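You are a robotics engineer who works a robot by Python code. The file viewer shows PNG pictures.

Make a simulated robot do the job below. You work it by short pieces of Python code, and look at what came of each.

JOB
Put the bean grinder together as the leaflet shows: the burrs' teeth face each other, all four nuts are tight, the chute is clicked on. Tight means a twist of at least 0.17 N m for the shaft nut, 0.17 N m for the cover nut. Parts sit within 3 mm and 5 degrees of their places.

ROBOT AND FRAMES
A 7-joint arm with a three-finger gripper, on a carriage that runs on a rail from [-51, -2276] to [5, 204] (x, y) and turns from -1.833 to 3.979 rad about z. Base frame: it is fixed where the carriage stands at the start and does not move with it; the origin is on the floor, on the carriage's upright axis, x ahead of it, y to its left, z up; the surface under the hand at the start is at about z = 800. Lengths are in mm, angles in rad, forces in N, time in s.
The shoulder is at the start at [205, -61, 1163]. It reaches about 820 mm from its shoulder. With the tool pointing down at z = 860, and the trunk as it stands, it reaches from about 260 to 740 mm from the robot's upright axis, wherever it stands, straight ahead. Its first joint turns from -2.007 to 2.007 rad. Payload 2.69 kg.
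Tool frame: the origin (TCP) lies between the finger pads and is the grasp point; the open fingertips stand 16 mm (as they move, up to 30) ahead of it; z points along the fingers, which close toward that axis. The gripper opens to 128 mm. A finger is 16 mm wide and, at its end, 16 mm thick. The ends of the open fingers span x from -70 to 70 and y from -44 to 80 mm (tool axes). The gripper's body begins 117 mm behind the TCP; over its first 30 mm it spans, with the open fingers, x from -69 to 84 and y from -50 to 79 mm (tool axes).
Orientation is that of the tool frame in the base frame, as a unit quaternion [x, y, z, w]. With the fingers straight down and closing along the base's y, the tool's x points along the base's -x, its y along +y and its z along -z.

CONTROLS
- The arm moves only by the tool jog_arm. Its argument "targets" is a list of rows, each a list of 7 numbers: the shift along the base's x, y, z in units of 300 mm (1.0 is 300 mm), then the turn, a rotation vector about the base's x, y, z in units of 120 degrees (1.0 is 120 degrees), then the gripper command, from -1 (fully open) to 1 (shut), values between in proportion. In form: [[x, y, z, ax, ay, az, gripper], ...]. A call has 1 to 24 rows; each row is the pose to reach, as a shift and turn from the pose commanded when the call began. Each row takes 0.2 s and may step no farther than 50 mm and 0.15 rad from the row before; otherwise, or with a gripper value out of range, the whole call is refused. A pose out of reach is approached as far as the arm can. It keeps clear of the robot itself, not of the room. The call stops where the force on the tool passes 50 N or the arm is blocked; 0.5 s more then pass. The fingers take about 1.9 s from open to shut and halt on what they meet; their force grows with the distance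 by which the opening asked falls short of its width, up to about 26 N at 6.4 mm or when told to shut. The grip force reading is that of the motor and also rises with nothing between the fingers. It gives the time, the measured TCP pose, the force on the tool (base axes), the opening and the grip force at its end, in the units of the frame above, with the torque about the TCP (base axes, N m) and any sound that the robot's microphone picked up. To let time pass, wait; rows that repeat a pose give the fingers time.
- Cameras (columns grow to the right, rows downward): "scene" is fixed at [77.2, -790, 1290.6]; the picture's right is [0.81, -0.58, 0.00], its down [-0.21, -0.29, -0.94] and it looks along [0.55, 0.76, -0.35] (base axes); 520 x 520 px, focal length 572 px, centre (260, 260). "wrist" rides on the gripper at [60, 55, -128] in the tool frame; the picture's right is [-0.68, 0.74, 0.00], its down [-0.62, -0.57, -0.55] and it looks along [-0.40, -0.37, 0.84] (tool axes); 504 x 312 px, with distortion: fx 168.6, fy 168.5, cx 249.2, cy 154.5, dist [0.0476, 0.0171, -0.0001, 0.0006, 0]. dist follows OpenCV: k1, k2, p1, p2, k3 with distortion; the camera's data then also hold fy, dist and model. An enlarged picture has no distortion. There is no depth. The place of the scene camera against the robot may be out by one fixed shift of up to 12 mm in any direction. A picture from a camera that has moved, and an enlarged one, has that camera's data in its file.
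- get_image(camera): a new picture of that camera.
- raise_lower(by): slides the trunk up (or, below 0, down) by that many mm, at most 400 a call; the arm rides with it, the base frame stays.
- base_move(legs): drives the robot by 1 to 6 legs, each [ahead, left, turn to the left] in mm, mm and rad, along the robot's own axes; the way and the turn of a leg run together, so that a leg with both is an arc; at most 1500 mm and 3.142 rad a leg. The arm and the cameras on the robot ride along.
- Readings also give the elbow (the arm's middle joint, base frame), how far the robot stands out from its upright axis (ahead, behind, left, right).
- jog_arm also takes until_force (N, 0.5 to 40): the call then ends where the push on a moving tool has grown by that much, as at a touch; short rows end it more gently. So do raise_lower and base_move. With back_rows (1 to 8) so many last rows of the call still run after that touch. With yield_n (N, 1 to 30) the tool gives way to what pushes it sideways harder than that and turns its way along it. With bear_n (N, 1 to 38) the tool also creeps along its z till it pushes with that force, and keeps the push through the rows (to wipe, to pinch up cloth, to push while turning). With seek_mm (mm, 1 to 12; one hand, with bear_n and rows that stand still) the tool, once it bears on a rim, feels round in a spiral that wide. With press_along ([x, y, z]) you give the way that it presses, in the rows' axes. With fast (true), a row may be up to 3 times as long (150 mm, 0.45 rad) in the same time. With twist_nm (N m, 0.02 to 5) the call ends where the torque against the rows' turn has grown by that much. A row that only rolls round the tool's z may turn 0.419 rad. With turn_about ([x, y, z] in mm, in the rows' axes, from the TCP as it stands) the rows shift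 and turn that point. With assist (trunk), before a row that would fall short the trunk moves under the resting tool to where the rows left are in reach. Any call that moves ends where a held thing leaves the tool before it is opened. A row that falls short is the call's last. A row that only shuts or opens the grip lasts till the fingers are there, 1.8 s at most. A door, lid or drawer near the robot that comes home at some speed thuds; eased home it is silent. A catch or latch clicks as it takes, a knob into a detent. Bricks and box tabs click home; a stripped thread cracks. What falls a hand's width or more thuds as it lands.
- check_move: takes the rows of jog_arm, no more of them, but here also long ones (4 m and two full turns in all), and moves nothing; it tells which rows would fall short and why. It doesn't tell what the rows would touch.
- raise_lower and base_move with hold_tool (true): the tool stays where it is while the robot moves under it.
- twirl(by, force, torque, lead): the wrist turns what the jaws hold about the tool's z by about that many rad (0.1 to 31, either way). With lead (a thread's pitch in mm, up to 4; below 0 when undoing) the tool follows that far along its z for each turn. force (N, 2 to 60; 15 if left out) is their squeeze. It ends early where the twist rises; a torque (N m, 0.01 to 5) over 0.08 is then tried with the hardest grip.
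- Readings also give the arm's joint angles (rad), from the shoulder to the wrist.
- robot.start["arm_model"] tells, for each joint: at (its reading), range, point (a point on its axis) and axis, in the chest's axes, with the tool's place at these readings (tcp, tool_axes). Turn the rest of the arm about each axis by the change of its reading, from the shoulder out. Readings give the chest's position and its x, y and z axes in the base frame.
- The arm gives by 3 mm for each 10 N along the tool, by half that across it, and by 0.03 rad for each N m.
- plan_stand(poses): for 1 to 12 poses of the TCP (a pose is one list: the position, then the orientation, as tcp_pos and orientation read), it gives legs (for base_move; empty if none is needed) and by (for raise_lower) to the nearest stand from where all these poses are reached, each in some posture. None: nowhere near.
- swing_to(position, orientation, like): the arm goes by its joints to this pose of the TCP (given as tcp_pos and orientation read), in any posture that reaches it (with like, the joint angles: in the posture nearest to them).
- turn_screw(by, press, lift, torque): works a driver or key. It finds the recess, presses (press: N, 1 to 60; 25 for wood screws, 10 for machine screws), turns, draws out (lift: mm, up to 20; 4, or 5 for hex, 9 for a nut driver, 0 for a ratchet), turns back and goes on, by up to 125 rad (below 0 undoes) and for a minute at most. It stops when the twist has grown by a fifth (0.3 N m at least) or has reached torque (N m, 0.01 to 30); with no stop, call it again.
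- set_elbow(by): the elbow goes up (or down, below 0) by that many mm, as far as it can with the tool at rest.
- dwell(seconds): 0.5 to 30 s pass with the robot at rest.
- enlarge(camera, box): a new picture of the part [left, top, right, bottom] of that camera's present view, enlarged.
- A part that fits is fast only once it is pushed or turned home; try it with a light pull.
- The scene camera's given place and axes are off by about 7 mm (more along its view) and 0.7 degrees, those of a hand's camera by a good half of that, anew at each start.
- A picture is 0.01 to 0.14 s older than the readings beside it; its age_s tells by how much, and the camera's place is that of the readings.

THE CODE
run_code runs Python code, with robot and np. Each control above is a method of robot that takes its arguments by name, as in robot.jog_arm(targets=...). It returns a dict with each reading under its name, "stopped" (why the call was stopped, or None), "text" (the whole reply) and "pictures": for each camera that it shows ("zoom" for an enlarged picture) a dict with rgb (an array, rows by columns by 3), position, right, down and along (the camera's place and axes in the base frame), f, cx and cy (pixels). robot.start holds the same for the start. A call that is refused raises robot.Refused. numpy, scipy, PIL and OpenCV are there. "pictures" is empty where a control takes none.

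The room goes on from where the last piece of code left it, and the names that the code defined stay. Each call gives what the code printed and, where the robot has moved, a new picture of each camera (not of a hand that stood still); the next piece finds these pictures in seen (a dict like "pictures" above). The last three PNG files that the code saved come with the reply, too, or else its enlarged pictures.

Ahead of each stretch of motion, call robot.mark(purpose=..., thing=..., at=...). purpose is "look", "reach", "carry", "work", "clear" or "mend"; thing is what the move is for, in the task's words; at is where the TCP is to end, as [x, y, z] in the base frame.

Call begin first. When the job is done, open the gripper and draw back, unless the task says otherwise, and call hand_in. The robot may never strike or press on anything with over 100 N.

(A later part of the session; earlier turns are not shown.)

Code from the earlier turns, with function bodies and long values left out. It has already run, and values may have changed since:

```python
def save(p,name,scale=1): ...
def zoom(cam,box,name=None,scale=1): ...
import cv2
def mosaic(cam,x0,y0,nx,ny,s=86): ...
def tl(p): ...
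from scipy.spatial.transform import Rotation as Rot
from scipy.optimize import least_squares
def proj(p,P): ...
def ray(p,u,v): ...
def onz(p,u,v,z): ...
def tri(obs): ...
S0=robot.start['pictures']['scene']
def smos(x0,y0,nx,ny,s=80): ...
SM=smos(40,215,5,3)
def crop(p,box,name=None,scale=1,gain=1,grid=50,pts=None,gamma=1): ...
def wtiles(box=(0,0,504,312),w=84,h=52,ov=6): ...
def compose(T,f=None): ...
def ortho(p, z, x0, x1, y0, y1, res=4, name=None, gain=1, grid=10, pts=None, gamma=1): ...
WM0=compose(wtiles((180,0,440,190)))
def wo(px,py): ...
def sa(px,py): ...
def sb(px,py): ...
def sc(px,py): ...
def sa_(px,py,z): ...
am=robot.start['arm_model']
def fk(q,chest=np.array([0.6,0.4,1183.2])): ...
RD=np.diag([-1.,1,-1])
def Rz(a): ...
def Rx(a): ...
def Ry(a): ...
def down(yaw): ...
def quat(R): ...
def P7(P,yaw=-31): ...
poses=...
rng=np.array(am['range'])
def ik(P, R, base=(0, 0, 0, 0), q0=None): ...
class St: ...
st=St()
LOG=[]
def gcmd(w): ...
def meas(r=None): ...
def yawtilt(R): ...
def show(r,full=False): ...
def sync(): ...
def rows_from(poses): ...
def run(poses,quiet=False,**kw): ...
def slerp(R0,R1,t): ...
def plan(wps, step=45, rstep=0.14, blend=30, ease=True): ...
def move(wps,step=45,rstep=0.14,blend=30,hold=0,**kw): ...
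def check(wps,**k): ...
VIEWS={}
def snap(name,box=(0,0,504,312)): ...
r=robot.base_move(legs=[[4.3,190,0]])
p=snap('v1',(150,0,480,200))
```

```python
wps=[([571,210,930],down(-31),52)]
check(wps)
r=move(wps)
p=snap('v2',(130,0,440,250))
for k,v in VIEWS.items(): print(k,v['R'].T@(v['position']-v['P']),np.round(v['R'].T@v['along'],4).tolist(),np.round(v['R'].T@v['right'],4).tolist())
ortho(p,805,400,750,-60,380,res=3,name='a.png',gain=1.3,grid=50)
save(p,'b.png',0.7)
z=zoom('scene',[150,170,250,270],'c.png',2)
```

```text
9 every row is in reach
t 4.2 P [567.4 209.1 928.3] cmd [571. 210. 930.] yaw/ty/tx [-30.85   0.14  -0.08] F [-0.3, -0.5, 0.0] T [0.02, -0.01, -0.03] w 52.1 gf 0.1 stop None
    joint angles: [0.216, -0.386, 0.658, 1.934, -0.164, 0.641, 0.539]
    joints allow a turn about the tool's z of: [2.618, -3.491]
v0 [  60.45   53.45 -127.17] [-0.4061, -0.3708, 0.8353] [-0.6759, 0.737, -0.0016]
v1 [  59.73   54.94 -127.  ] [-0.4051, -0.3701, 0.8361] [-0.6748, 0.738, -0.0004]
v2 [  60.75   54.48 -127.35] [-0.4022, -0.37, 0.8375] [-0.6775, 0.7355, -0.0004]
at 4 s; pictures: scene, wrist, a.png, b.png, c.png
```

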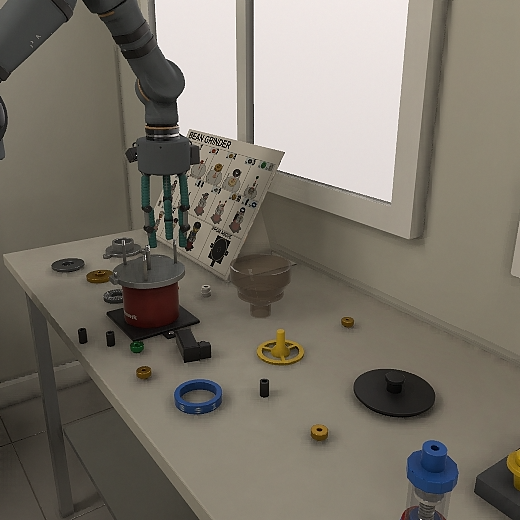

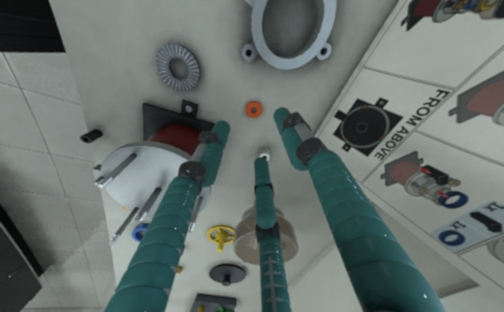

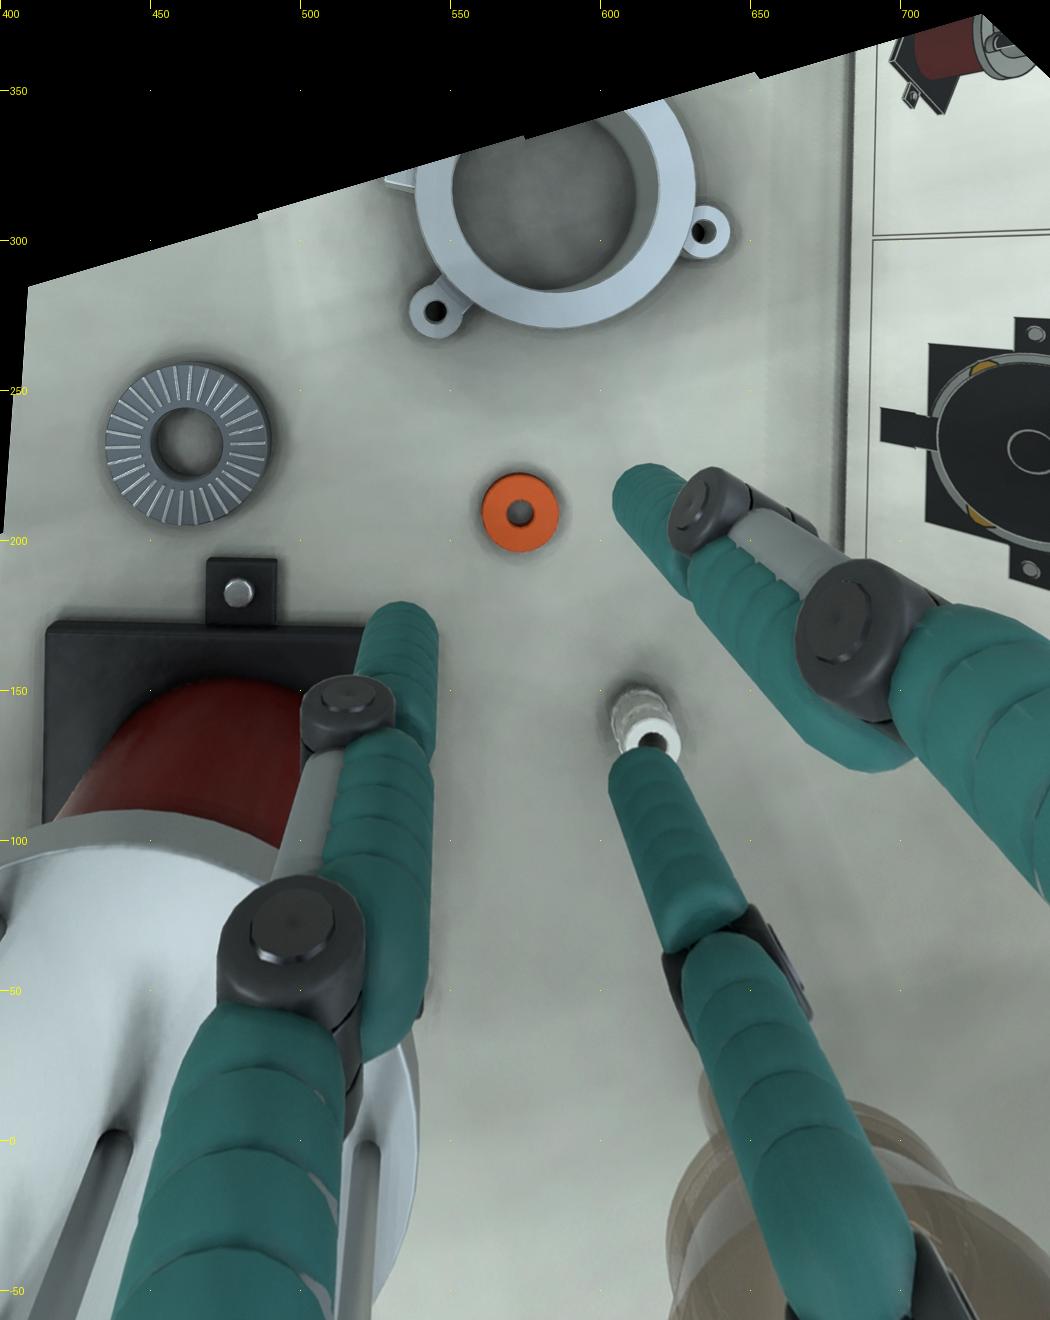

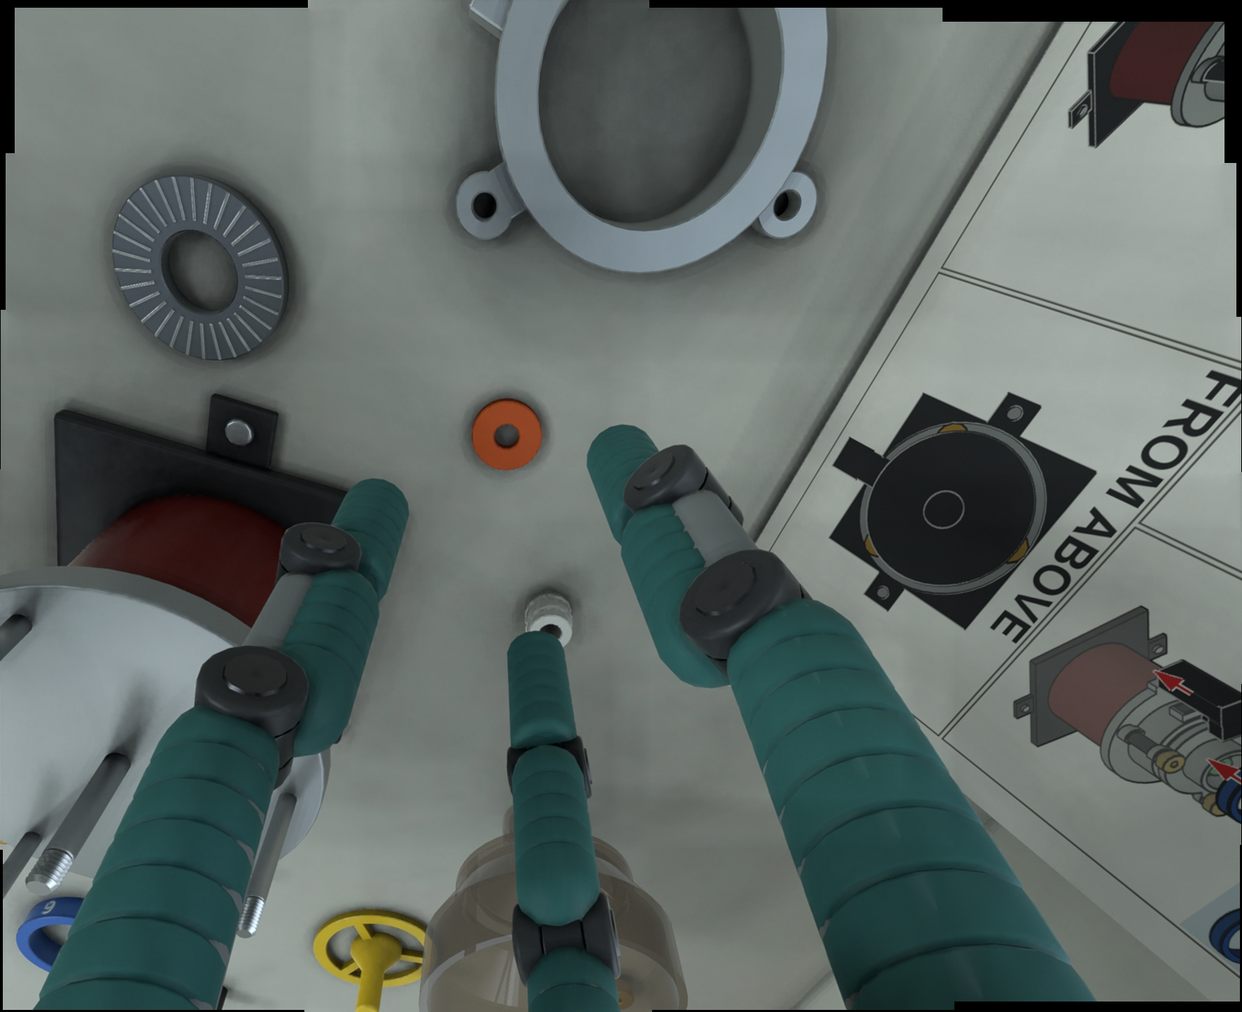

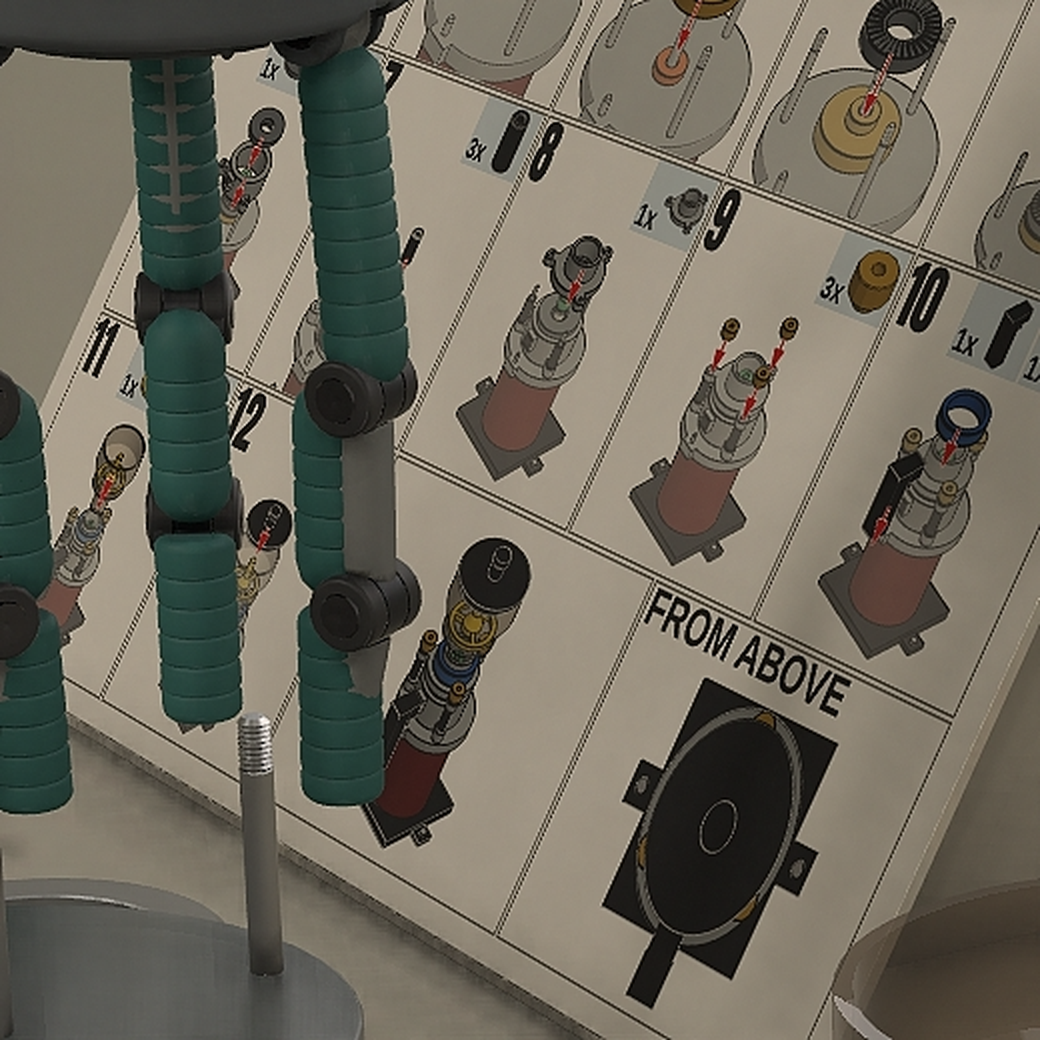

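```python
from scipy.ndimage import map_coordinates, gaussian_filter1d
def edgepts(p,c,r,search=2.0,arc=(0,360),n=120,thr=4,sign=0):
    th=np.radians(np.linspace(arc[0],arc[1],n,endpoint=False));rr=np.arange(r-search,r+search+1e-6,0.04)
    P=np.stack([c[0]+np.outer(np.cos(th),rr),c[1]+np.outer(np.sin(th),rr),np.full((n,len(rr)),c[2])],-1)
    uv=proj(p,P.reshape(-1,3)).reshape(n,len(rr),2).astype(np.float32)-0.5
    a=cv2.remap(p['rgb'].astype(np.float32),uv[...,0],uv[...,1],cv2.INTER_LINEAR)
    pxmm=np.linalg.norm(uv[:,-1]-uv[:,0],axis=1).mean()/(2*search)
    g=gaussian_filter1d(a,max(1,0.8/pxmm/0.04),axis=1,order=1,mode='nearest')/0.04/pxmm
    m=np.linalg.norm(g,axis=2)
    if sign: m=m*(np.sign(g.sum(2))==sign)
    i=m.argmax(1);ok=(i>1)&(i<len(rr)-2)&(m.max(1)>thr)
    return P[np.arange(n),i][ok]
def fitcirc(p,c,r,search=2.0,arc=(0,360),fixr=False,it=3,sign=0,ret=False,thr=4):
    c=np.array(c,float)
    for k in range(it):
        E=edgepts(p,c,r,search if k==0 else max(0.8,search/2),arc,sign=sign,thr=thr)
        if len(E)<8: return None
        f=(lambda x:np.hypot(E[:,0]-x[0],E[:,1]-x[1])-(r if fixr else x[2]))
        s=least_squares(f,[c[0],c[1],r],loss='cauchy',f_scale=0.15)
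        c[:2]=s.x[:2];r=r if fixr else s.x[2]
    out=np.r_[c,r,np.median(abs(f(s.x))),len(E)]
    return (out,E) if ret else out
def circpts(c,r,n=60):
    th=np.linspace(0,2*np.pi,n,endpoint=False);return np.stack([c[0]+r*np.cos(th),c[1]+r*np.sin(th),np.full(n,c[2])],1)
VIEWS['S']=SM
OBS={}
def addobs(name,view,P,z0,z,r,search=1.5,arc=(0,360),sign=0):
    # P: xy as read on plane z0 ; fit on plane z
    p=VIEWS[view];uv=proj(p,[P[0],P[1],z0])[0];c=onz(p,*uv,z)
    o=fitcirc(p,c,r,search,arc,sign=sign)
    print(name,view,o)
    if o is not None: OBS.setdefault(name,{})[view]=proj(p,o[:3])[0]
    return o
o0=lambda px,py:(300+px/2,320-py/2);o1=lambda px,py:(300+px/2,500-py/2);o2=lambda px,py:(400+px/3,380-py/3)
addobs('washer','v0',o0(547,212),800,809,13);addobs('washer','v1',o1(547,575),805,809,13);addobs('washer','v2',o2(520,513),805,809,13)
addobs('lower','v1',o1(326,527),805,811,12);addobs('lower','v2',o2(187,443),805,811,12)
addobs('earA','v1',o1(492,438),805,812,3.6);addobs('earA','v2',o2(435,311),805,812,3.6)
addobs('earB','v0',o0(672,14),800,812,3.6);addobs('earB','v1',o1(671,385),805,812,3.6);addobs('earB','v2',o2(704,231),805,812,3.6)
addobs('screwB','v1',o1(359,628),805,812,4.5);addobs('screwB','v2',o2(238,593),805,812,4.5)
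addobs('green','v0',o0(207.5,606),800,818,4.3);addobs('green','v1',o1(211,970),805,818,4.3)
addobs('nut1','v0',o0(156,769),800,818,3.5);addobs('nut1','v1',o1(159,1131),805,818,3.5)
addobs('nut2','v0',o0(917,887),800,818,3.5);addobs('nut2','v1',o1(913,1249),805,818,3.5)
addobs('sp3','v0',o0(406.5,1076),800,828,3.5);addobs('sp3','v1',o1(407,1442),805,828,3.5)
addobs('auger','v0',o0(638.5,343),800,828,4.5);addobs('auger','v1',o1(638,716),805,828,4.5)
addobs('plate','v0',o0(376,383),800,909,62,2);addobs('plate','v1',o1(376,820),805,909,62,2)
addobs('guard','v0',o0(588,896),800,808,38.5,2);addobs('guard','v1',o1(587,1251),805,808,38,2)
for k,d in OBS.items():
    if len(d)>1: print(k,*tri([(VIEWS[v],*uv) for v,uv in d.items()]))
r=robot.get_image(camera='wrist');print(r['text'],r['pictures']['wrist']['position'],VIEWS['v2']['position'])
```

```text
washer v0 [571.24 210.91 809.    12.89   0.04 120.  ]
washer v1 [572.27 211.98 809.    13.19   0.09 120.  ]
washer v2 [572.87 210.47 809.    12.99   0.15 120.  ]
lower v1 [462.45 235.69 811.    12.33   0.04 120.  ]
lower v2 [464.19 233.27 811.    11.92   0.08 120.  ]
earA v1 [545.   279.73 812.     3.82   0.04 120.  ]
earA v2 [545.28 276.43 812.     3.48   0.04 120.  ]
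earB v0 [631.44 306.34 812.     3.97   0.04 120.  ]
earB v1 [632.84 306.14 812.     3.92   0.04 120.  ]
earB v2 [632.16 302.34 812.     4.07   0.   120.  ]
screwB v1 [478.96 186.03 812.     4.75   0.04 120.  ]
screwB v2 [481.17 185.05 812.     4.56   0.08 120.  ]
green v0 [404.27  16.79 818.     4.24   0.06 120.  ]
green v1 [405.86  19.17 818.     4.34   0.08 120.  ]
nut1 v0 [379.48 -62.1  818.     3.35   0.08 120.  ]
nut1 v1 [381.12 -59.09 818.     3.4    0.07 120.  ]
nut2 v0 [ 747.94 -119.31  818.      3.26    0.04  120.  ]
nut2 v1 [ 749.17 -117.05  818.      3.13    0.04  120.  ]
sp3 v0 [ 499.28 -206.59  828.      3.71    0.04  120.  ]
sp3 v1 [ 500.51 -203.81  828.      3.44    0.08  120.  ]
auger v0 [609.54 141.53 828.     4.51   0.04 120.  ]
auger v1 [611.03 144.18 828.     4.5    0.04 120.  ]
plate v0 [474.91 106.4  909.    62.32   0.09  88.  ]
plate v1 [476.5  110.97 909.    62.21   0.08 117.  ]
guard v0 [ 591.57 -126.31  808.     38.5     0.04  120.  ]
guard v1 [ 592.77 -124.36  808.     38.45    0.07  120.  ]
washer [572.14 211.15 809.03] [0.9025767679321788, 0.7845328996553967, 0.9269121627674185]
lower [463.34 234.47 810.96] [1.4537829872401469, 1.453782987240107]
earA [544.37 277.72 819.05] [1.2884305503342812, 1.2884305503343096]
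earB [629.41 303.05 819.28] [0.8540572385697784, 1.7030901835981909, 1.147342657682105]
screwB [479.98 185.2  810.38] [1.1050657648294182, 1.1050657648292945]
green [404.85  16.69 810.85] [0.7835545558450528, 0.7835545558450375]
nut1 [379.61 -63.5  809.06] [0.8024197724075072, 0.8024197724077079]
nut2 [ 753.01 -121.36  810.57] [0.5131395455355228, 0.5131395455355195]
sp3 [ 501.14 -210.32  819.51] [0.5956129637873755, 0.5956129637872658]
auger [612.99 143.31 820.34] [0.6819313043222559, 0.6819313043224072]
plate [477.02 108.62 897.62] [0.7462542063181008, 0.7462542063180958]
guard [ 594.15 -128.13  801.6 ] [0.5672563277253513, 0.5672563277252212]
taken [ 543.5  287.2 1055.6] [ 543.5  287.2 1055.6]
at 4 s; pictures: none, as the robot has not moved
```

```python
def adds(name,uv,z,r,search=1.2,arc=(0,360)):
    c=onz(SM,*uv,z);o=fitcirc(SM,c,r,search,arc);print(name,o)
    OBS.setdefault(name,{})['S']=proj(SM,o[:3])[0]
OBS['green']['S']=np.array(sb(601,336));OBS['nut1']['S']=np.array(sb(664,568));OBS['sp3']['S']=np.array(sc(611,1114));OBS['auger']['S']=np.array(sc(154,378))
adds('plate',sa(986,376),910,62,3);adds('guard',sc(736,880),809,38.5,3,(170,400))
adds('lower',sa(680,628),815,12.3,2,(90,300))
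def manual(name,view,P,z0): OBS.setdefault(name,{})[view]=proj(VIEWS[view],[P[0],P[1],z0])[0]
manual('shafttop','v0',o0(389.5,359),800);manual('shafttop','v1',o1(389,846),805);OBS['shafttop']['S']=np.array(sa(973,146))
manual('leafcorner','v0',o0(766,286),800);manual('leafcorner','v1',o1(764,650),805);OBS['leafcorner']['S']=np.array(sc(314,334))
OBS['nut2']['S']=proj(SM,onz(dict(S0),220+577/1040*230,240+360/1040*230,818))[0]
def camadj(p,t,rv):
    q=dict(p);R=np.stack([p['right'],p['down'],p['along']],1)
    u,_,vt=np.linalg.svd(R);R=u@vt
    q['position']=p['position']+R@t;R2=R@Rot.from_rotvec(rv).as_matrix()
    q['right'],q['down'],q['along']=R2.T;return q
CAL=dict(w=np.zeros(6),s=np.zeros(6),v={})
PTS={};EXTRA=[]
def BA(sig_t=0.4,sig_r=0.0015,verbose=True):
    names=[k for k,d in OBS.items() if len(d)>1]
    vs=sorted({v for k in names for v in OBS[k] if v!='S'})
    X0=np.array([PTS[k] if k in PTS else tri([(VIEWS[v],*uv) for v,uv in OBS[k].items()])[0] for k in names])
    def unpack(x):
        w=x[:6];s=x[6:12];b=x[12:15];pv=x[15:15+6*len(vs)].reshape(-1,6);X=x[15+6*len(vs):].reshape(-1,3)
        cams={'S':camadj(SM,s[:3],s[3:]/1000)}
        for v,e in zip(vs,pv):
            p=VIEWS[v];q=camadj(p,w[:3]+e[:3],(w[3:]+e[3:])/1000)
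            if v=='v0': q['position']=q['position']+b
            cams[v]=q
        return w,s,b,pv,X,cams
    def res(x):
        w,s,b,pv,X,cams=unpack(x);out=[]
        for k,P in zip(names,X):
            for v,uv in OBS[k].items(): out+=list((proj(cams[v],P)[0]-uv)/(1.2 if v=='S' else 0.6))
        for f in EXTRA: out+=list(f(w,dict(zip(names,X))))
        return np.r_[out,w[:3]/2.5,w[3:]/5,s[:3]/7,s[3:]/9,b/[1.5,2,0.3],(pv[:,:3]/sig_t).ravel(),(pv[:,3:]/1000/sig_r).ravel()]
    s=least_squares(res,np.r_[CAL['w'],CAL['s'],np.zeros(3+6*len(vs)),X0.ravel()],loss='soft_l1')
    w,sx,b,pv,X,cams=unpack(s.x);CAL.update(w=w,s=sx,b=b,v=dict(zip(vs,pv)),cams=cams)
    sd=np.sqrt(np.diag(np.linalg.inv(s.jac.T@s.jac)))
    PTS.update(dict(zip(names,X)))
    print('cost',s.cost,'w',w,sd[:6],'s',sx,'b',b)
    if verbose:
        for v,e in zip(vs,pv): print(v,e)
        for i,(k,P) in enumerate(zip(names,X)): print(k,P,sd[15+6*len(vs)+3*i:][:3],{v:round(float(np.linalg.norm(proj(cams[v],P)[0]-uv)),1) for v,uv in OBS[k].items()})
del OBS['earB']['v2']
BA()
```

```text
plate [473.64 105.06 910.    64.28   0.18 110.  ]
guard [ 596.78 -125.66  809.     39.57    0.08  120.  ]
lower [459.8  239.66 815.    11.79   0.08 116.  ]
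cost 7.2838531040666155 w [-1.77  0.31 -0.9  -0.75 -7.86 -3.32] [2.29 2.28 2.6  3.29 4.09 4.22] s [-6.05  8.72  7.47 -2.3   5.51 -1.67] b [1.21 0.17 0.02]
v0 [ 0.05  0.06 -0.01 -0.51 -0.79  0.03]
v1 [-0.12  0.02  0.    0.21  0.25 -0.46]
v2 [ 0.02 -0.07 -0.02  0.21  0.07  0.16]
washer [569.89 207.22 802.6 ] [2.08 2.07 3.16] {'v0': 0.4, 'v1': 0.6, 'v2': 0.1}
lower [458.33 231.08 806.24] [2.26 2.15 3.04] {'v1': 0.3, 'v2': 0.1, 'S': 0.6}
earA [541.61 275.3  807.82] [2.19 2.13 3.74] {'v1': 0.1, 'v2': 0.0}
earB [629.7  301.65 808.17] [2.3  2.21 3.58] {'v0': 0.0, 'v1': 0.0}
screwB [475.26 180.89 805.7 ] [2.17 2.1  3.04] {'v1': 0.0, 'v2': 0.0}
green [401.06  11.64 811.92] [2.29 2.14 3.23] {'v0': 0.3, 'v1': 0.3, 'S': 0.2}
nut1 [375.85 -68.2  812.26] [2.44 2.22 3.35] {'v0': 0.1, 'v1': 0.2, 'S': 0.4}
nut2 [ 748.61 -126.56  812.08] [2.33 2.29 3.66] {'v0': 0.2, 'v1': 0.3, 'S': 0.3}
sp3 [ 496.95 -214.59  823.61] [2.59 2.27 3.57] {'v0': 0.0, 'v1': 0.1, 'S': 0.1}
auger [609.96 138.14 818.52] [2.02 2.03 3.21] {'v0': 0.0, 'v1': 0.2, 'S': 0.5}
plate [473.87 104.1  898.11] [2.03 1.99 3.  ] {'v0': 0.2, 'v1': 0.1, 'S': 0.6}
guard [ 589.99 -133.25  803.75] [2.34 2.11 3.52] {'v0': 0.1, 'v1': 0.1, 'S': 0.1}
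shafttop [473.99 104.25 943.93] [2.   1.97 2.94] {'v0': 0.4, 'v1': 0.4, 'S': 0.5}
leafcorner [678.43 169.87 803.03] [2.07 2.13 3.33] {'v0': 0.5, 'v1': 0.2, 'S': 1.9}
at 4 s; pictures: none, as the robot has not moved
```

```python
# nominal camera in tool frame (mean of readings)
def nominal():
    vs=[v for k,v in VIEWS.items() if k!='S']
    t=np.mean([v['R'].T@(v['position']-v['P']) for v in vs],0)
    R=Rot.from_matrix([v['R'].T@np.stack([v['right'],v['down'],v['along']],1) for v in vs]).mean().as_matrix()
    return t,R
NT,NR=nominal();print(NT,NR.T.round(4).tolist())
NT=np.array([60,55,-127.6])
def toolcam(p,w=None):
    w=CAL['w'] if w is None else w
    q=dict(p);q['position']=NT.copy();q['right'],q['down'],q['along']=NR.T
    return camadj(q,w[:3],w[3:]/1000)
def fingersil(q,wd,zs,rf=8):
    out=[]
    for a in (90,210,330):
        c=(wd/2+8)*np.array([np.cos(np.radians(a)),np.sin(np.radians(a))])
        d=c-q['position'][:2];Dn=np.linalg.norm(d);d/=Dn;n=np.array([-d[1],d[0]]);s=rf/Dn
        for sg in(-1,1):
            e=c+rf*(-s*d+sg*np.sqrt(1-s*s)*n)
            out+=[[e[0],e[1],z] for z in zs]
    return np.array(out)
def fingertips(wd,z,rf=8):
    return np.vstack([circpts([(wd/2+8)*np.cos(np.radians(a)),(wd/2+8)*np.sin(np.radians(a)),z],rf,30) for a in (90,210,330)])
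q=toolcam(VIEWS['v2'])
uv=proj(q,np.vstack([fingersil(q,52,np.arange(-10,28,2)),fingertips(52,29)]))
crop(q,[420,570,1020,1100],'a.png',2.2,1.3,pts=uv)
q=toolcam(VIEWS['v1'])
uv=proj(q,np.vstack([fingersil(q,128,np.arange(-20,14,2)),fingertips(128,15)]))
print(uv.min(0),uv.max(0),q['rgb'].shape)
crop(q,[0,450,1300,1100],'b.png',1.2,1.3,pts=uv)
```

```text
[  60.31   54.29 -127.17] [[-0.6761, 0.7368, -0.0008], [-0.6159, -0.5657, -0.5483], [-0.4045, -0.3703, 0.8363]]
[ -4.38 452.9 ] [1146.95 1275.37] (1155, 1850, 3)
at 4 s; pictures: a.png, b.png
```

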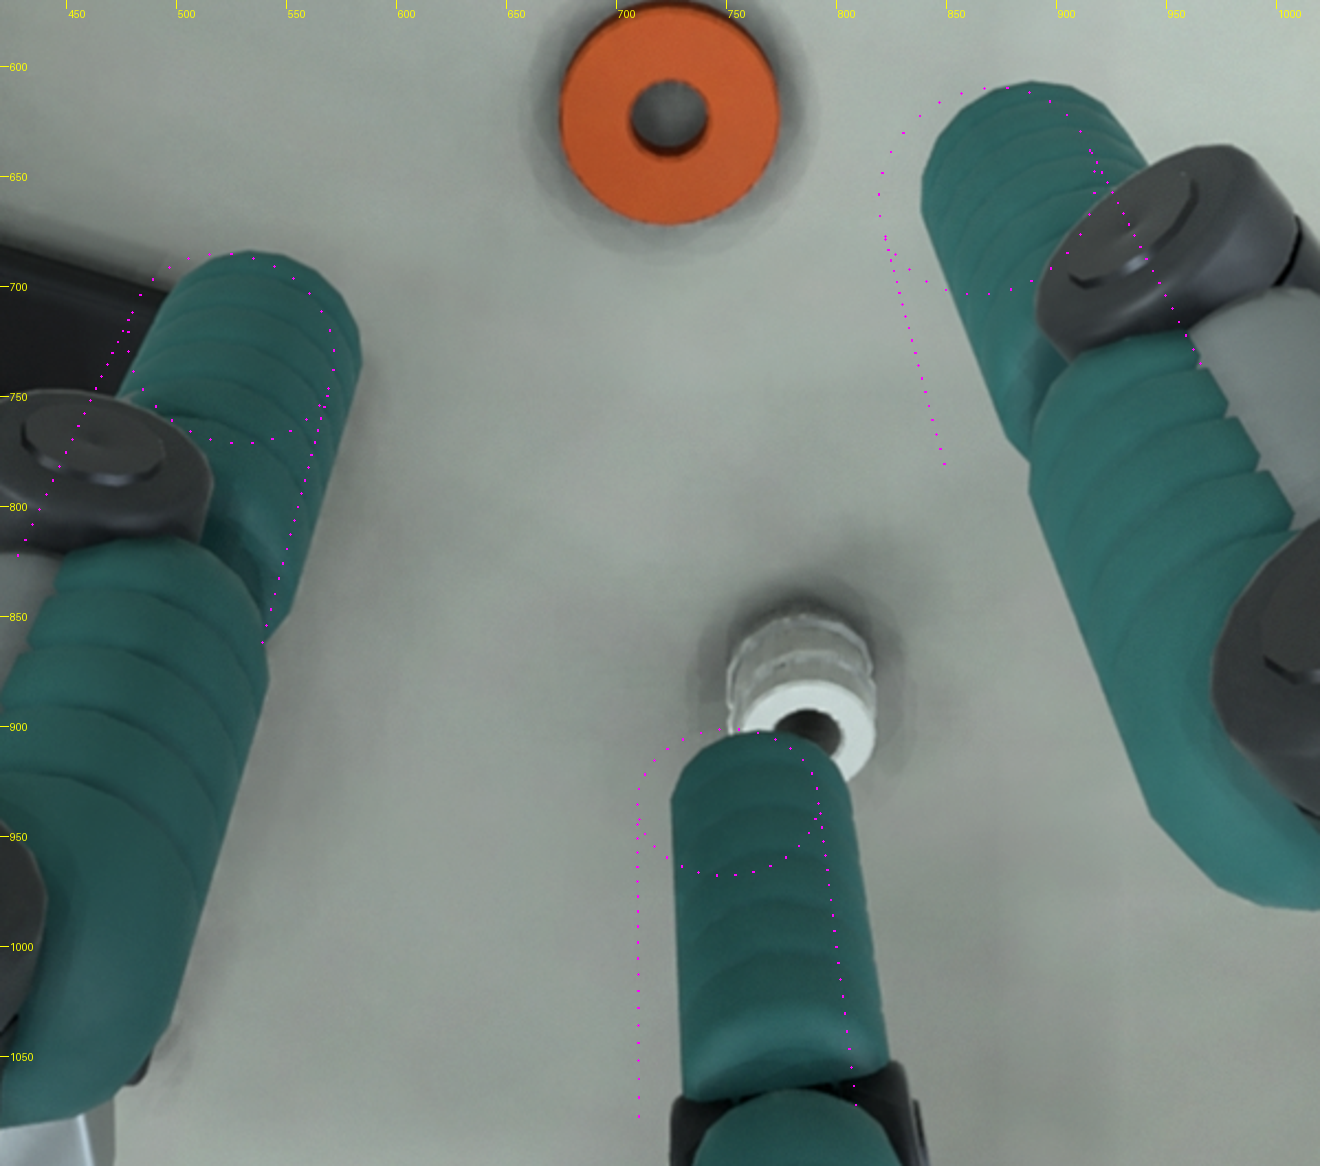

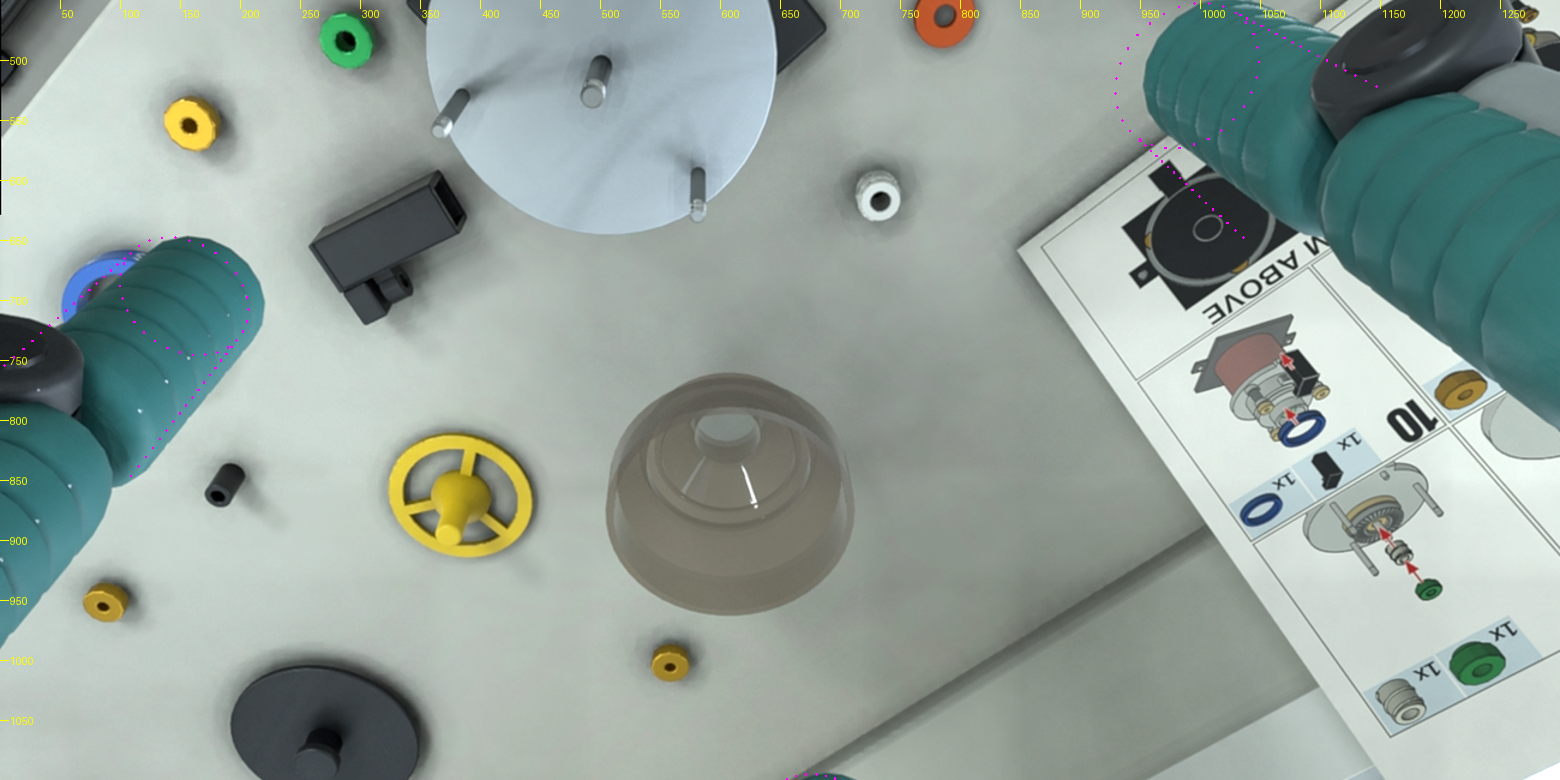

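```python
from skimage import measure as _m
```

```text
Traceback (most recent call last):
  File "code14", line 2, in <module>
    from skimage import measure as _m
ModuleNotFoundError: No module named 'skimage'
at 4 s; pictures: none, as the robot has not moved
```

```python
def tealcont(p,box):
    x0,y0,x1,y1=box;a=p['rgb'][y0:y1,x0:x1].astype(np.float32)
    a=cv2.resize(a,None,fx=4,fy=4,interpolation=cv2.INTER_CUBIC)
    # luminance edge is sharper than the colour edge
    t=(a[...,1]-a[...,0])>12
    lum=a[...,0]
    fg=np.median(lum[t]);ring=cv2.dilate(t.astype(np.uint8),np.ones((31,31)))>0
    bg=np.median(lum[ring&~t]);m=(lum<(fg+bg)/2)&ring
    cs,_=cv2.findContours(m.astype(np.uint8),cv2.RETR_EXTERNAL,cv2.CHAIN_APPROX_NONE)
    c=max(cs,key=len)[:,0].astype(float)
    ok=(c[:,0]>6)&(c[:,1]>6)&(c[:,0]<m.shape[1]-7)&(c[:,1]<m.shape[0]-7)
    return (c[ok][::24]+.5)/4+[x0,y0]
FO=[]
for v,ang,box,wd in [('v2',330,(505,670,600,850),52),('v2',90,(825,595,935,632),52),('v2',90,(825,632,880,765),52),('v2',210,(715,925,835,1050),52),('v1',330,(125,635,235,830),128),('v1',90,(945,445,1060,560),128)]:
    c=tealcont(VIEWS[v],box)
    if v=='v2' and ang==330: c=c[(c[:,0]>545)|(c[:,1]<697)]
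    FO.append((v,ang,wd,c));print(v,ang,len(c))
def fsd(q,ang,wd,tip,uv,rf=8,rr=2):
    d=q['along']+np.outer((uv[:,0]-q['cx'])/q['f'],q['right'])+np.outer((uv[:,1]-q['cy'])/q['f'],q['down'])
    zs=np.linspace(tip-42,tip+2,177);t=(zs[None]-q['position'][2])/d[:,2:3]
    c=(wd/2+8)*np.array([np.cos(np.radians(ang)),np.sin(np.radians(ang))])
    rho=np.hypot(q['position'][0]+t*d[:,0:1]-c[0],q['position'][1]+t*d[:,1:2]-c[1])
    a=rho-(rf-rr);b=zs[None]-(tip-rr)+0*a
    return (np.hypot(np.maximum(a,0),np.maximum(b,0))+np.minimum(np.maximum(a,b),0)-rr).min(1)
def fres(w,tip52,rf,dw=0): return np.concatenate([fsd(toolcam(VIEWS[v],w),ang,wd+dw,16 if wd==128 else tip52,c,rf) for v,ang,wd,c in FO])
s=least_squares(lambda x:np.r_[fres(x[:6],x[6],x[7],x[8])/0.15,(x[3:6]-CAL['w'][3:])/4,x[:3]/3,x[8]/0.5],np.r_[CAL['w'],29.5,8,0],loss='cauchy')
print(s.x,s.cost,np.sqrt(np.diag(np.linalg.inv(s.jac.T@s.jac))),np.median(abs(fres(s.x[:6],*s.x[6:]))))
FX=s.x.copy()
q=toolcam(VIEWS['v2'],s.x[:6])
uv=np.vstack([proj(q,np.vstack([fingersil(q,52,np.arange(-10,28,2)),fingertips(52,s.x[6]-.7)]))]+[c for v,a,w_,c in FO if v=='v2'])
crop(q,[420,570,1020,1100],'a.png',1.8,1.3,pts=uv)
```

```text
v2 330 37
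v2 90 15
v2 90 22
v2 210 41
v1 330 41
v1 90 41
[-5.12  5.44 -1.36 29.73 -5.01 -1.51 31.49  7.9   1.83] 47.559416329764055 [0.35 0.51 0.22 3.52 2.   0.69 0.26 0.03 0.19] 0.04517072902873576
at 4 s; pictures: a.png
```

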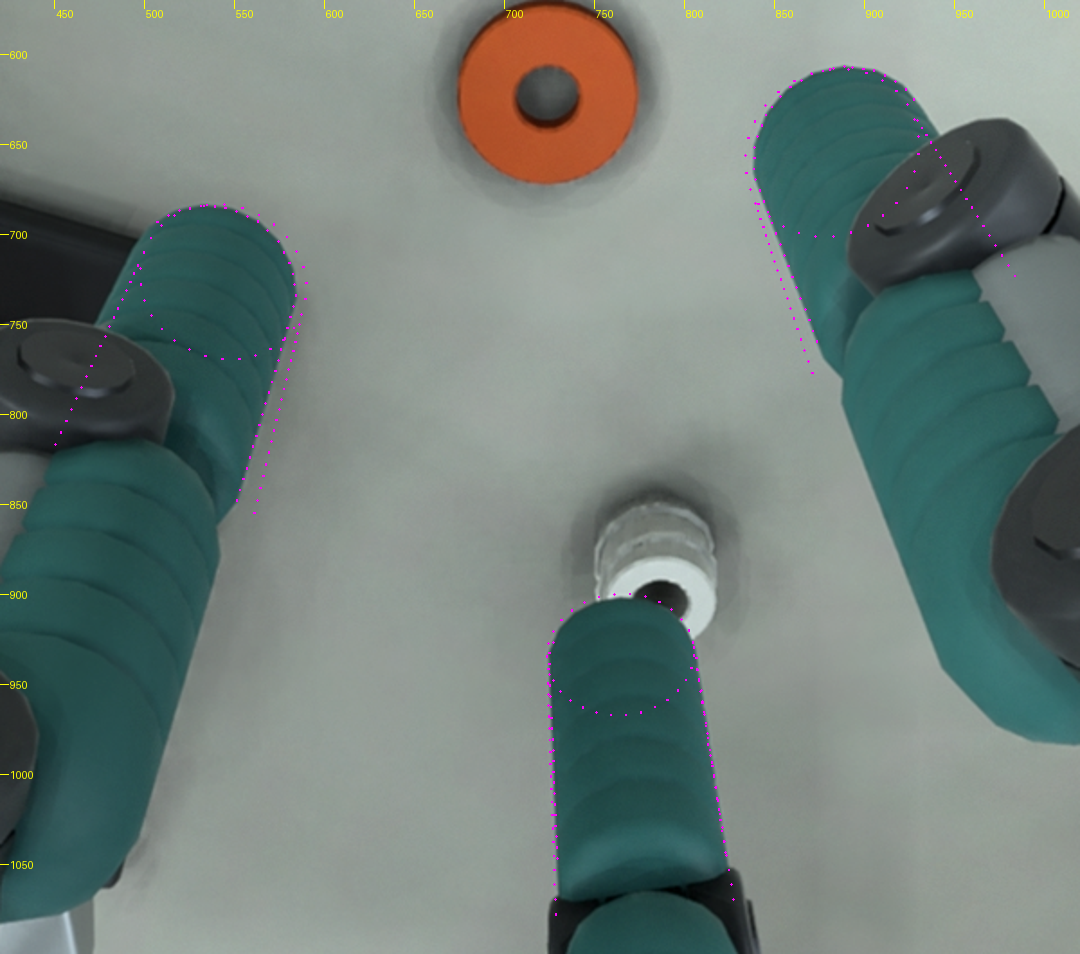

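```python
def fsd(q,ang,wd,tip,uv,rf=8,toe=0,rr=2):
    d=q['along']+np.outer((uv[:,0]-q['cx'])/q['f'],q['right'])+np.outer((uv[:,1]-q['cy'])/q['f'],q['down'])
    zs=np.linspace(tip-42,tip+2,177);t=(zs[None]-q['position'][2])/d[:,2:3]
    Rr=wd/2+8+toe*(tip-zs[None])
    rho=np.hypot(q['position'][0]+t*d[:,0:1]-Rr*np.cos(np.radians(ang)),q['position'][1]+t*d[:,1:2]-Rr*np.sin(np.radians(ang)))
    a=rho-(rf-rr);b=zs[None]-(tip-rr)+0*a
    return (np.hypot(np.maximum(a,0),np.maximum(b,0))+np.minimum(np.maximum(a,b),0)-rr).min(1)
def fres(w,tip52,rf,dw=0,toe=0,t128=16): return np.concatenate([fsd(toolcam(VIEWS[v],w),ang,wd+dw,t128 if wd==128 else tip52,c,rf,toe/100) for v,ang,wd,c in FO])
s=least_squares(lambda x:np.r_[fres(x[:6],*x[6:])/0.2,(x[3:6]-CAL['w'][3:])/4,x[:3]/3,x[8]/1.5],np.r_[CAL['w'],29.5,8,0,0],loss='soft_l1')
print(s.x,s.cost,np.sqrt(np.diag(np.linalg.inv(s.jac.T@s.jac))),np.median(abs(fres(s.x[:6],*s.x[6:]))))
FX=s.x.copy();FJ=s.jac.T@s.jac
Cw=np.linalg.inv(FJ)[:6,:6]+np.diag([.2,.2,.4,.3,.3,.3])**2;Lw=np.linalg.cholesky(np.linalg.inv(Cw)).T
EXTRA[:]=[lambda w,X:Lw@(w-FX[:6])]
BA()
```

```text
[-4.77  0.86 -1.63 -1.06 -6.58 -0.51 29.94  7.86  0.84  2.24] 31.855227950841194 [0.28 0.52 0.22 3.52 1.63 0.69 0.25 0.03 0.19 0.28] 0.0465963447272042
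cost 8.833651238646226 w [-4.67  1.14 -1.63  0.99 -7.   -0.83] [0.33 0.39 0.45 2.25 1.48 0.75] s [-7.73 11.6   4.35 -0.07  6.1   0.82] b [ 0.78  0.25 -0.06]
v0 [ 0.04 -0.03  0.1   0.05 -0.94 -0.28]
v1 [-0.12 -0.06 -0.19  0.86  0.12 -0.7 ]
v2 [ 0.13  0.07  0.03 -0.33  0.48  0.2 ]
washer [567.75 206.43 803.63] [0.7  0.72 1.59] {'v0': 0.5, 'v1': 0.6, 'v2': 0.1}
lower [456.25 230.48 807.22] [0.76 0.67 1.44] {'v1': 0.3, 'v2': 0.1, 'S': 0.7}
earA [539.54 274.55 809.21] [0.66 0.66 2.42] {'v1': 0.0, 'v2': 0.0}
earB [627.72 300.76 809.53] [0.95 0.86 2.21] {'v0': 0.0, 'v1': 0.0}
screwB [473.08 180.25 806.54] [0.73 0.74 1.45] {'v1': 0.0, 'v2': 0.0}
green [398.6   10.97 812.26] [0.84 0.94 1.67] {'v0': 0.2, 'v1': 0.2, 'S': 0.2}
nut1 [373.25 -68.89 812.36] [0.92 1.13 1.79] {'v0': 0.1, 'v1': 0.2, 'S': 0.5}
nut2 [ 746.21 -127.83  811.85] [1.25 1.34 2.02] {'v0': 0.2, 'v1': 0.2, 'S': 0.2}
sp3 [ 494.24 -215.61  823.23] [0.94 1.59 1.99] {'v0': 0.1, 'v1': 0.2, 'S': 0.1}
auger [607.82 137.24 819.18] [0.8  0.78 1.64] {'v0': 0.0, 'v1': 0.2, 'S': 0.5}
plate [471.64 103.15 898.77] [0.64 0.71 1.35] {'v0': 0.2, 'v1': 0.1, 'S': 0.6}
guard [ 587.45 -134.28  803.56] [0.96 1.32 1.93] {'v0': 0.1, 'v1': 0.0, 'S': 0.1}
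shafttop [471.78 103.17 944.63] [0.6  0.68 1.24] {'v0': 0.4, 'v1': 0.4, 'S': 0.5}
leafcorner [676.36 168.93 803.76] [0.96 0.81 1.79] {'v0': 0.5, 'v1': 0.3, 'S': 1.9}
at 4 s; pictures: none, as the robot has not moved
```

```python
sync()
move([([567.8,206.4,838],down(-31),40)])
sync()
r=run([(np.array([567.8,206.4,z]),down(-31),40) for z in np.arange(836,823,-1.0)],until_force=2)
```

```text
t 5.7 P [572.1 209.  836.8] cmd [567.8 206.4 838. ] yaw/ty/tx [-30.96  -0.03   0.11] F [-0.2, -0.2, -0.6] T [0.0, 0.01, 0.0] w 40.0 gf 0.0 stop None
    joint angles: [0.215, -0.377, 0.925, 1.899, -0.082, 0.365, 0.595]
    joints allow a turn about the tool's z of: [2.618, -3.665]
t 8.6 P [566.3 205.4 829.6] cmd [566.3 205.4 829.6] yaw/ty/tx [-30.96  -0.17   0.19] F [1.3, -0.2, -0.7] T [0.02, -0.01, 0.01] w 40.0 gf 0.1 stop stopped in row 12: the force on the tool changed by as much as was asked; the commanded pose now lies on the row's line, as far along as the tool got
    joint angles: [0.223, -0.379, 0.941, 1.916, -0.072, 0.326, 0.6]
    joints allow a turn about the tool's z of: [2.618, -3.665]
    stopped in row 12: the force on the tool changed by as much as was asked; the commanded pose now lies on the row's line, as far along as the tool got
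at 9 s; pictures: scene, wrist
```

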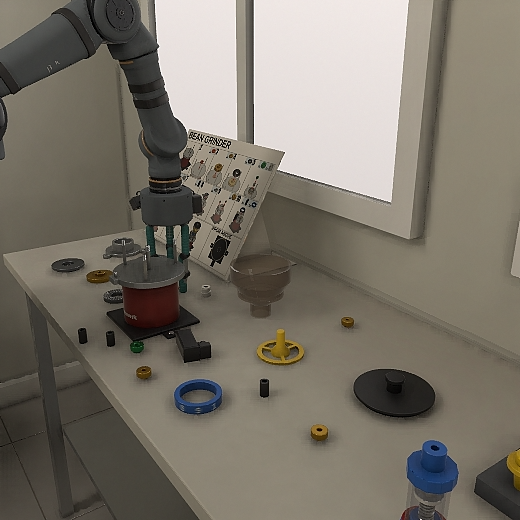

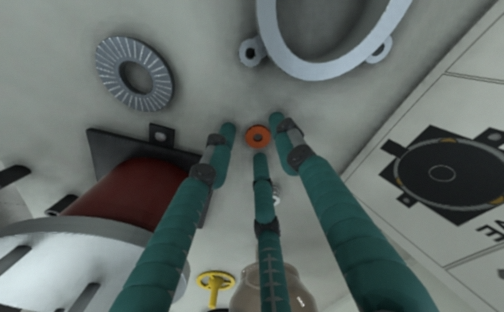

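```python
def cal(p):
    w=CAL['w'];return camadj(p,w[:3],w[3:]/1000)
def scal(p):
    s=CAL['s'];return camadj(p,s[:3],s[3:]/1000)
def camtcp(p):
    R=np.stack([p['right'],p['down'],p['along']],1)@NR.T
    return p['position']-R@NT,R
p=snap('v3',(140,20,340,180))
print(camtcp(p)[0],yawtilt(camtcp(p)[1]),p['P'])
c=cal(p)
ortho(c,805,520,620,160,250,res=10,name='a.png',gain=1.3,grid=10)
print(fitcirc(c,[567.5,206.5,805],13,3))
for l in LOG: print(l['text'][-300:].replace('\n','; '))
```

```text
[565.39 204.65 830.59] [-30.98  -0.03   0.17] [566.3 205.4 829.6]
[568.21 206.11 805.    13.     0.02 120.  ]
.628, 1.937, -0.541]; elbow: [255.1, 127.1, 1469.0]; trunk travel left (down, up): [-800.0, 190.0]; robot x, y, heading: [5.7, 188.8, -0.002]; stands out: [563.0, 219.0, 230.0, 2674.0]; chest position: [5.4, 188.3, 1182.3]; chest axes: [[1.0, -0.004, -0.0002], [0.004, 1.0, -0.0007], [0.0002, 0.0006, 1.0]]
ow a turn about the tool's z of: [2.618, -3.491]; trunk travel left (down, up): [-800.0, 190.0]; robot x, y, heading: [5.7, 189.2, -0.002]; stands out: [634.0, 219.0, 229.0, 2675.0]; chest position: [5.1, 187.9, 1182.3]; chest axes: [[1.0, -0.0041, 0.0002], [0.0041, 1.0, 0.0001], [-0.0002, -0.0001, 1.0]]
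nts allow a turn about the tool's z of: [2.618, -3.665]; trunk travel left (down, up): [-800.0, 190.0]; robot x, y, heading: [5.7, 189.3, -0.002]; stands out: [637.0, 219.0, 229.0, 2675.0]; chest position: [5.2, 188.2, 1182.3]; chest axes: [[1.0, -0.0041, 0.0], [0.0041, 1.0, -0.0001], [0.0, 0.0001, 1.0]]
 out: [632.0, 218.0, 229.0, 2675.0]; chest position: [5.1, 188.0, 1182.3]; chest axes: [[1.0, -0.0041, 0.0001], [0.0041, 1.0, 0.0], [-0.0001, 0.0, 1.0]]; stopped in row 12: the force on the tool changed by as much as was asked; the commanded pose now lies on the row's line, as far along as the tool got
at 9 s; pictures: a.png
```

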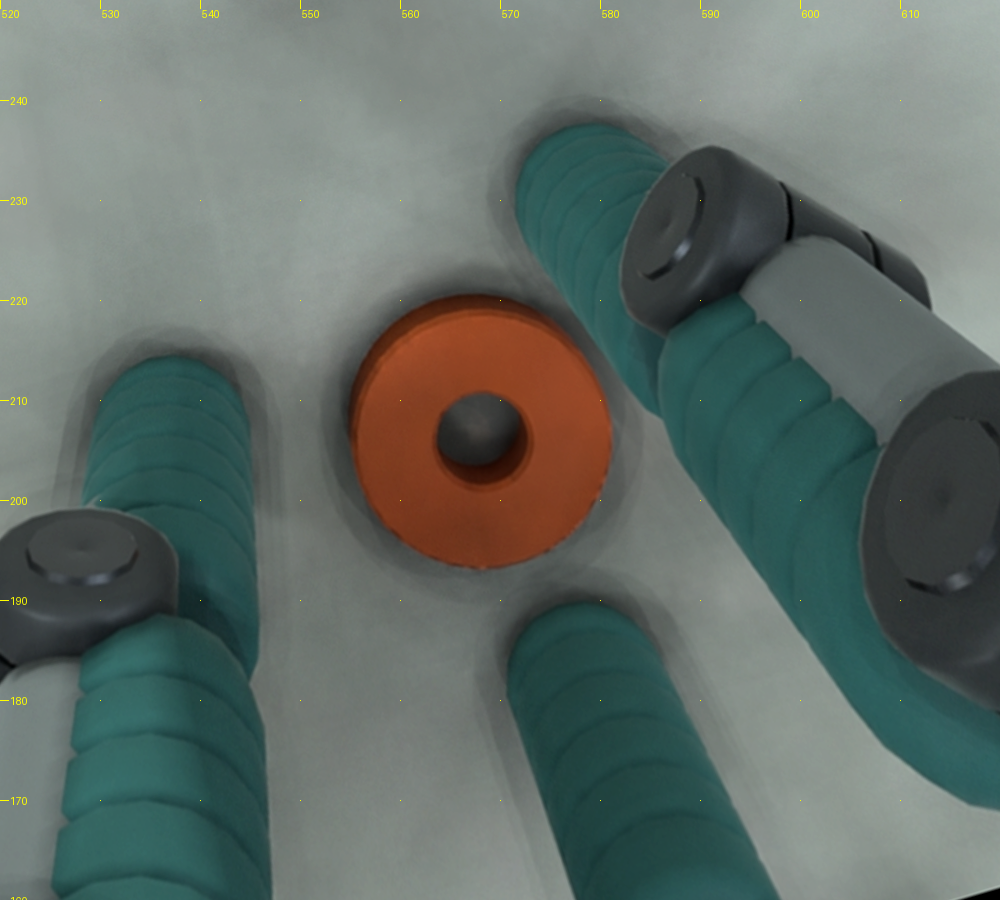

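```python
def meas(r=None):
    r=r or st.r
    if r.get('pictures') and 'wrist' in r['pictures']: return camtcp(r['pictures']['wrist'])
    return np.array(r['tcp_pos']),Rot.from_quat(r['orientation']).as_matrix()
def show(r,full=False):
    st.r=r;LOG.append({k:v for k,v in r.items() if k!='pictures'})
    P,R=meas(r);LOG[-1]['camP']=P;LOG[-1]['cmd']=st.P.copy()
    print('t',r['clock'],'P',P,'rd',r['tcp_pos'],'cmd',st.P,'ypr',yawtilt(R),'F',r['wrist_force'],'T',r['wrist_torque'],'w',r['grip_width'],'gf',r['grip_force'],'q',r['joint angles'])
    known=('clock','tcp_pos','orientation','wrist_force','wrist_torque','grip_width','grip_force','elbow','trunk','stands','chest','robot x','joint')
    for l in r['text'].split('\n'):
        if full or not l.startswith(known): print('   ',l)
st.P=np.array([566.3,204.8,830.4]);st.R=down(-31)
A=np.array
run([(A([568.2,206.1,831]),down(-31),36),(A([568.2,206.1,831]),down(-31),0)])
```

```text
t 9.6 P [567.8 204.9 831.7] rd [567.8, 204.9, 831.7] cmd [568.2 206.1 831. ] ypr [-30.96  -0.17   0.19] F [-0.1, 0.4, 0.3] T [0.0, -0.02, 0.01] w 24.1 gf 25.5 q [0.22, -0.375, 0.941, 1.904, -0.075, 0.34, 0.595]
at 10 s; pictures: scene, wrist
```

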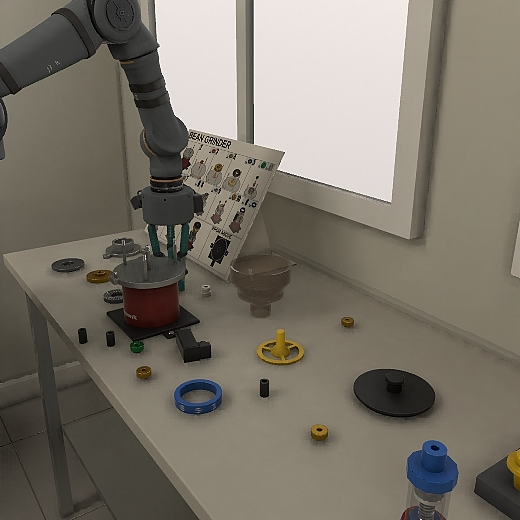

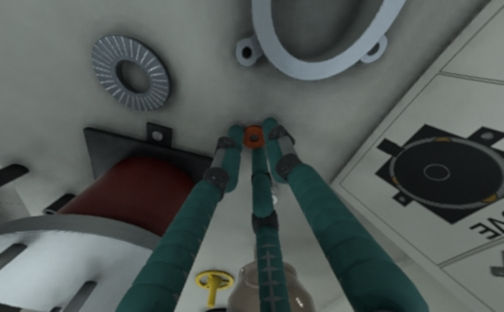

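```python
_show=show
def withpic(r):
    if not (r.get('pictures') and 'wrist' in r['pictures']):
        r=dict(r);r['pictures']=robot.get_image(camera='wrist')['pictures']
    return r
def show(r,full=False): _show(withpic(r),full)
robot.mark(purpose='carry',thing='orange washer',at=[472,103,932])
move([([568,206,1000],None,0),([472,103,1000],None,0),([471.8,103.2,984],None,0)],blend=40)
p=snap('v4',(140,10,380,220))
save(p,'a.png')
zs=zoom('scene',[105,205,191,291],'b.png',2);VIEWS['s4']=zs
```

```text
t 11.9 P [471.4  101.95 984.31] rd [470.7, 104.0, 983.9] cmd [471.8 103.2 984. ] ypr [-30.88  -0.06   0.15] F [0.0, -0.5, 0.4] T [-0.03, 0.02, 0.03] w 24.2 gf 25.5 q [0.422, -0.356, 0.291, 2.323, -0.15, 0.611, 0.309]
at 12 s; pictures: scene, wrist, a.png, b.png
```

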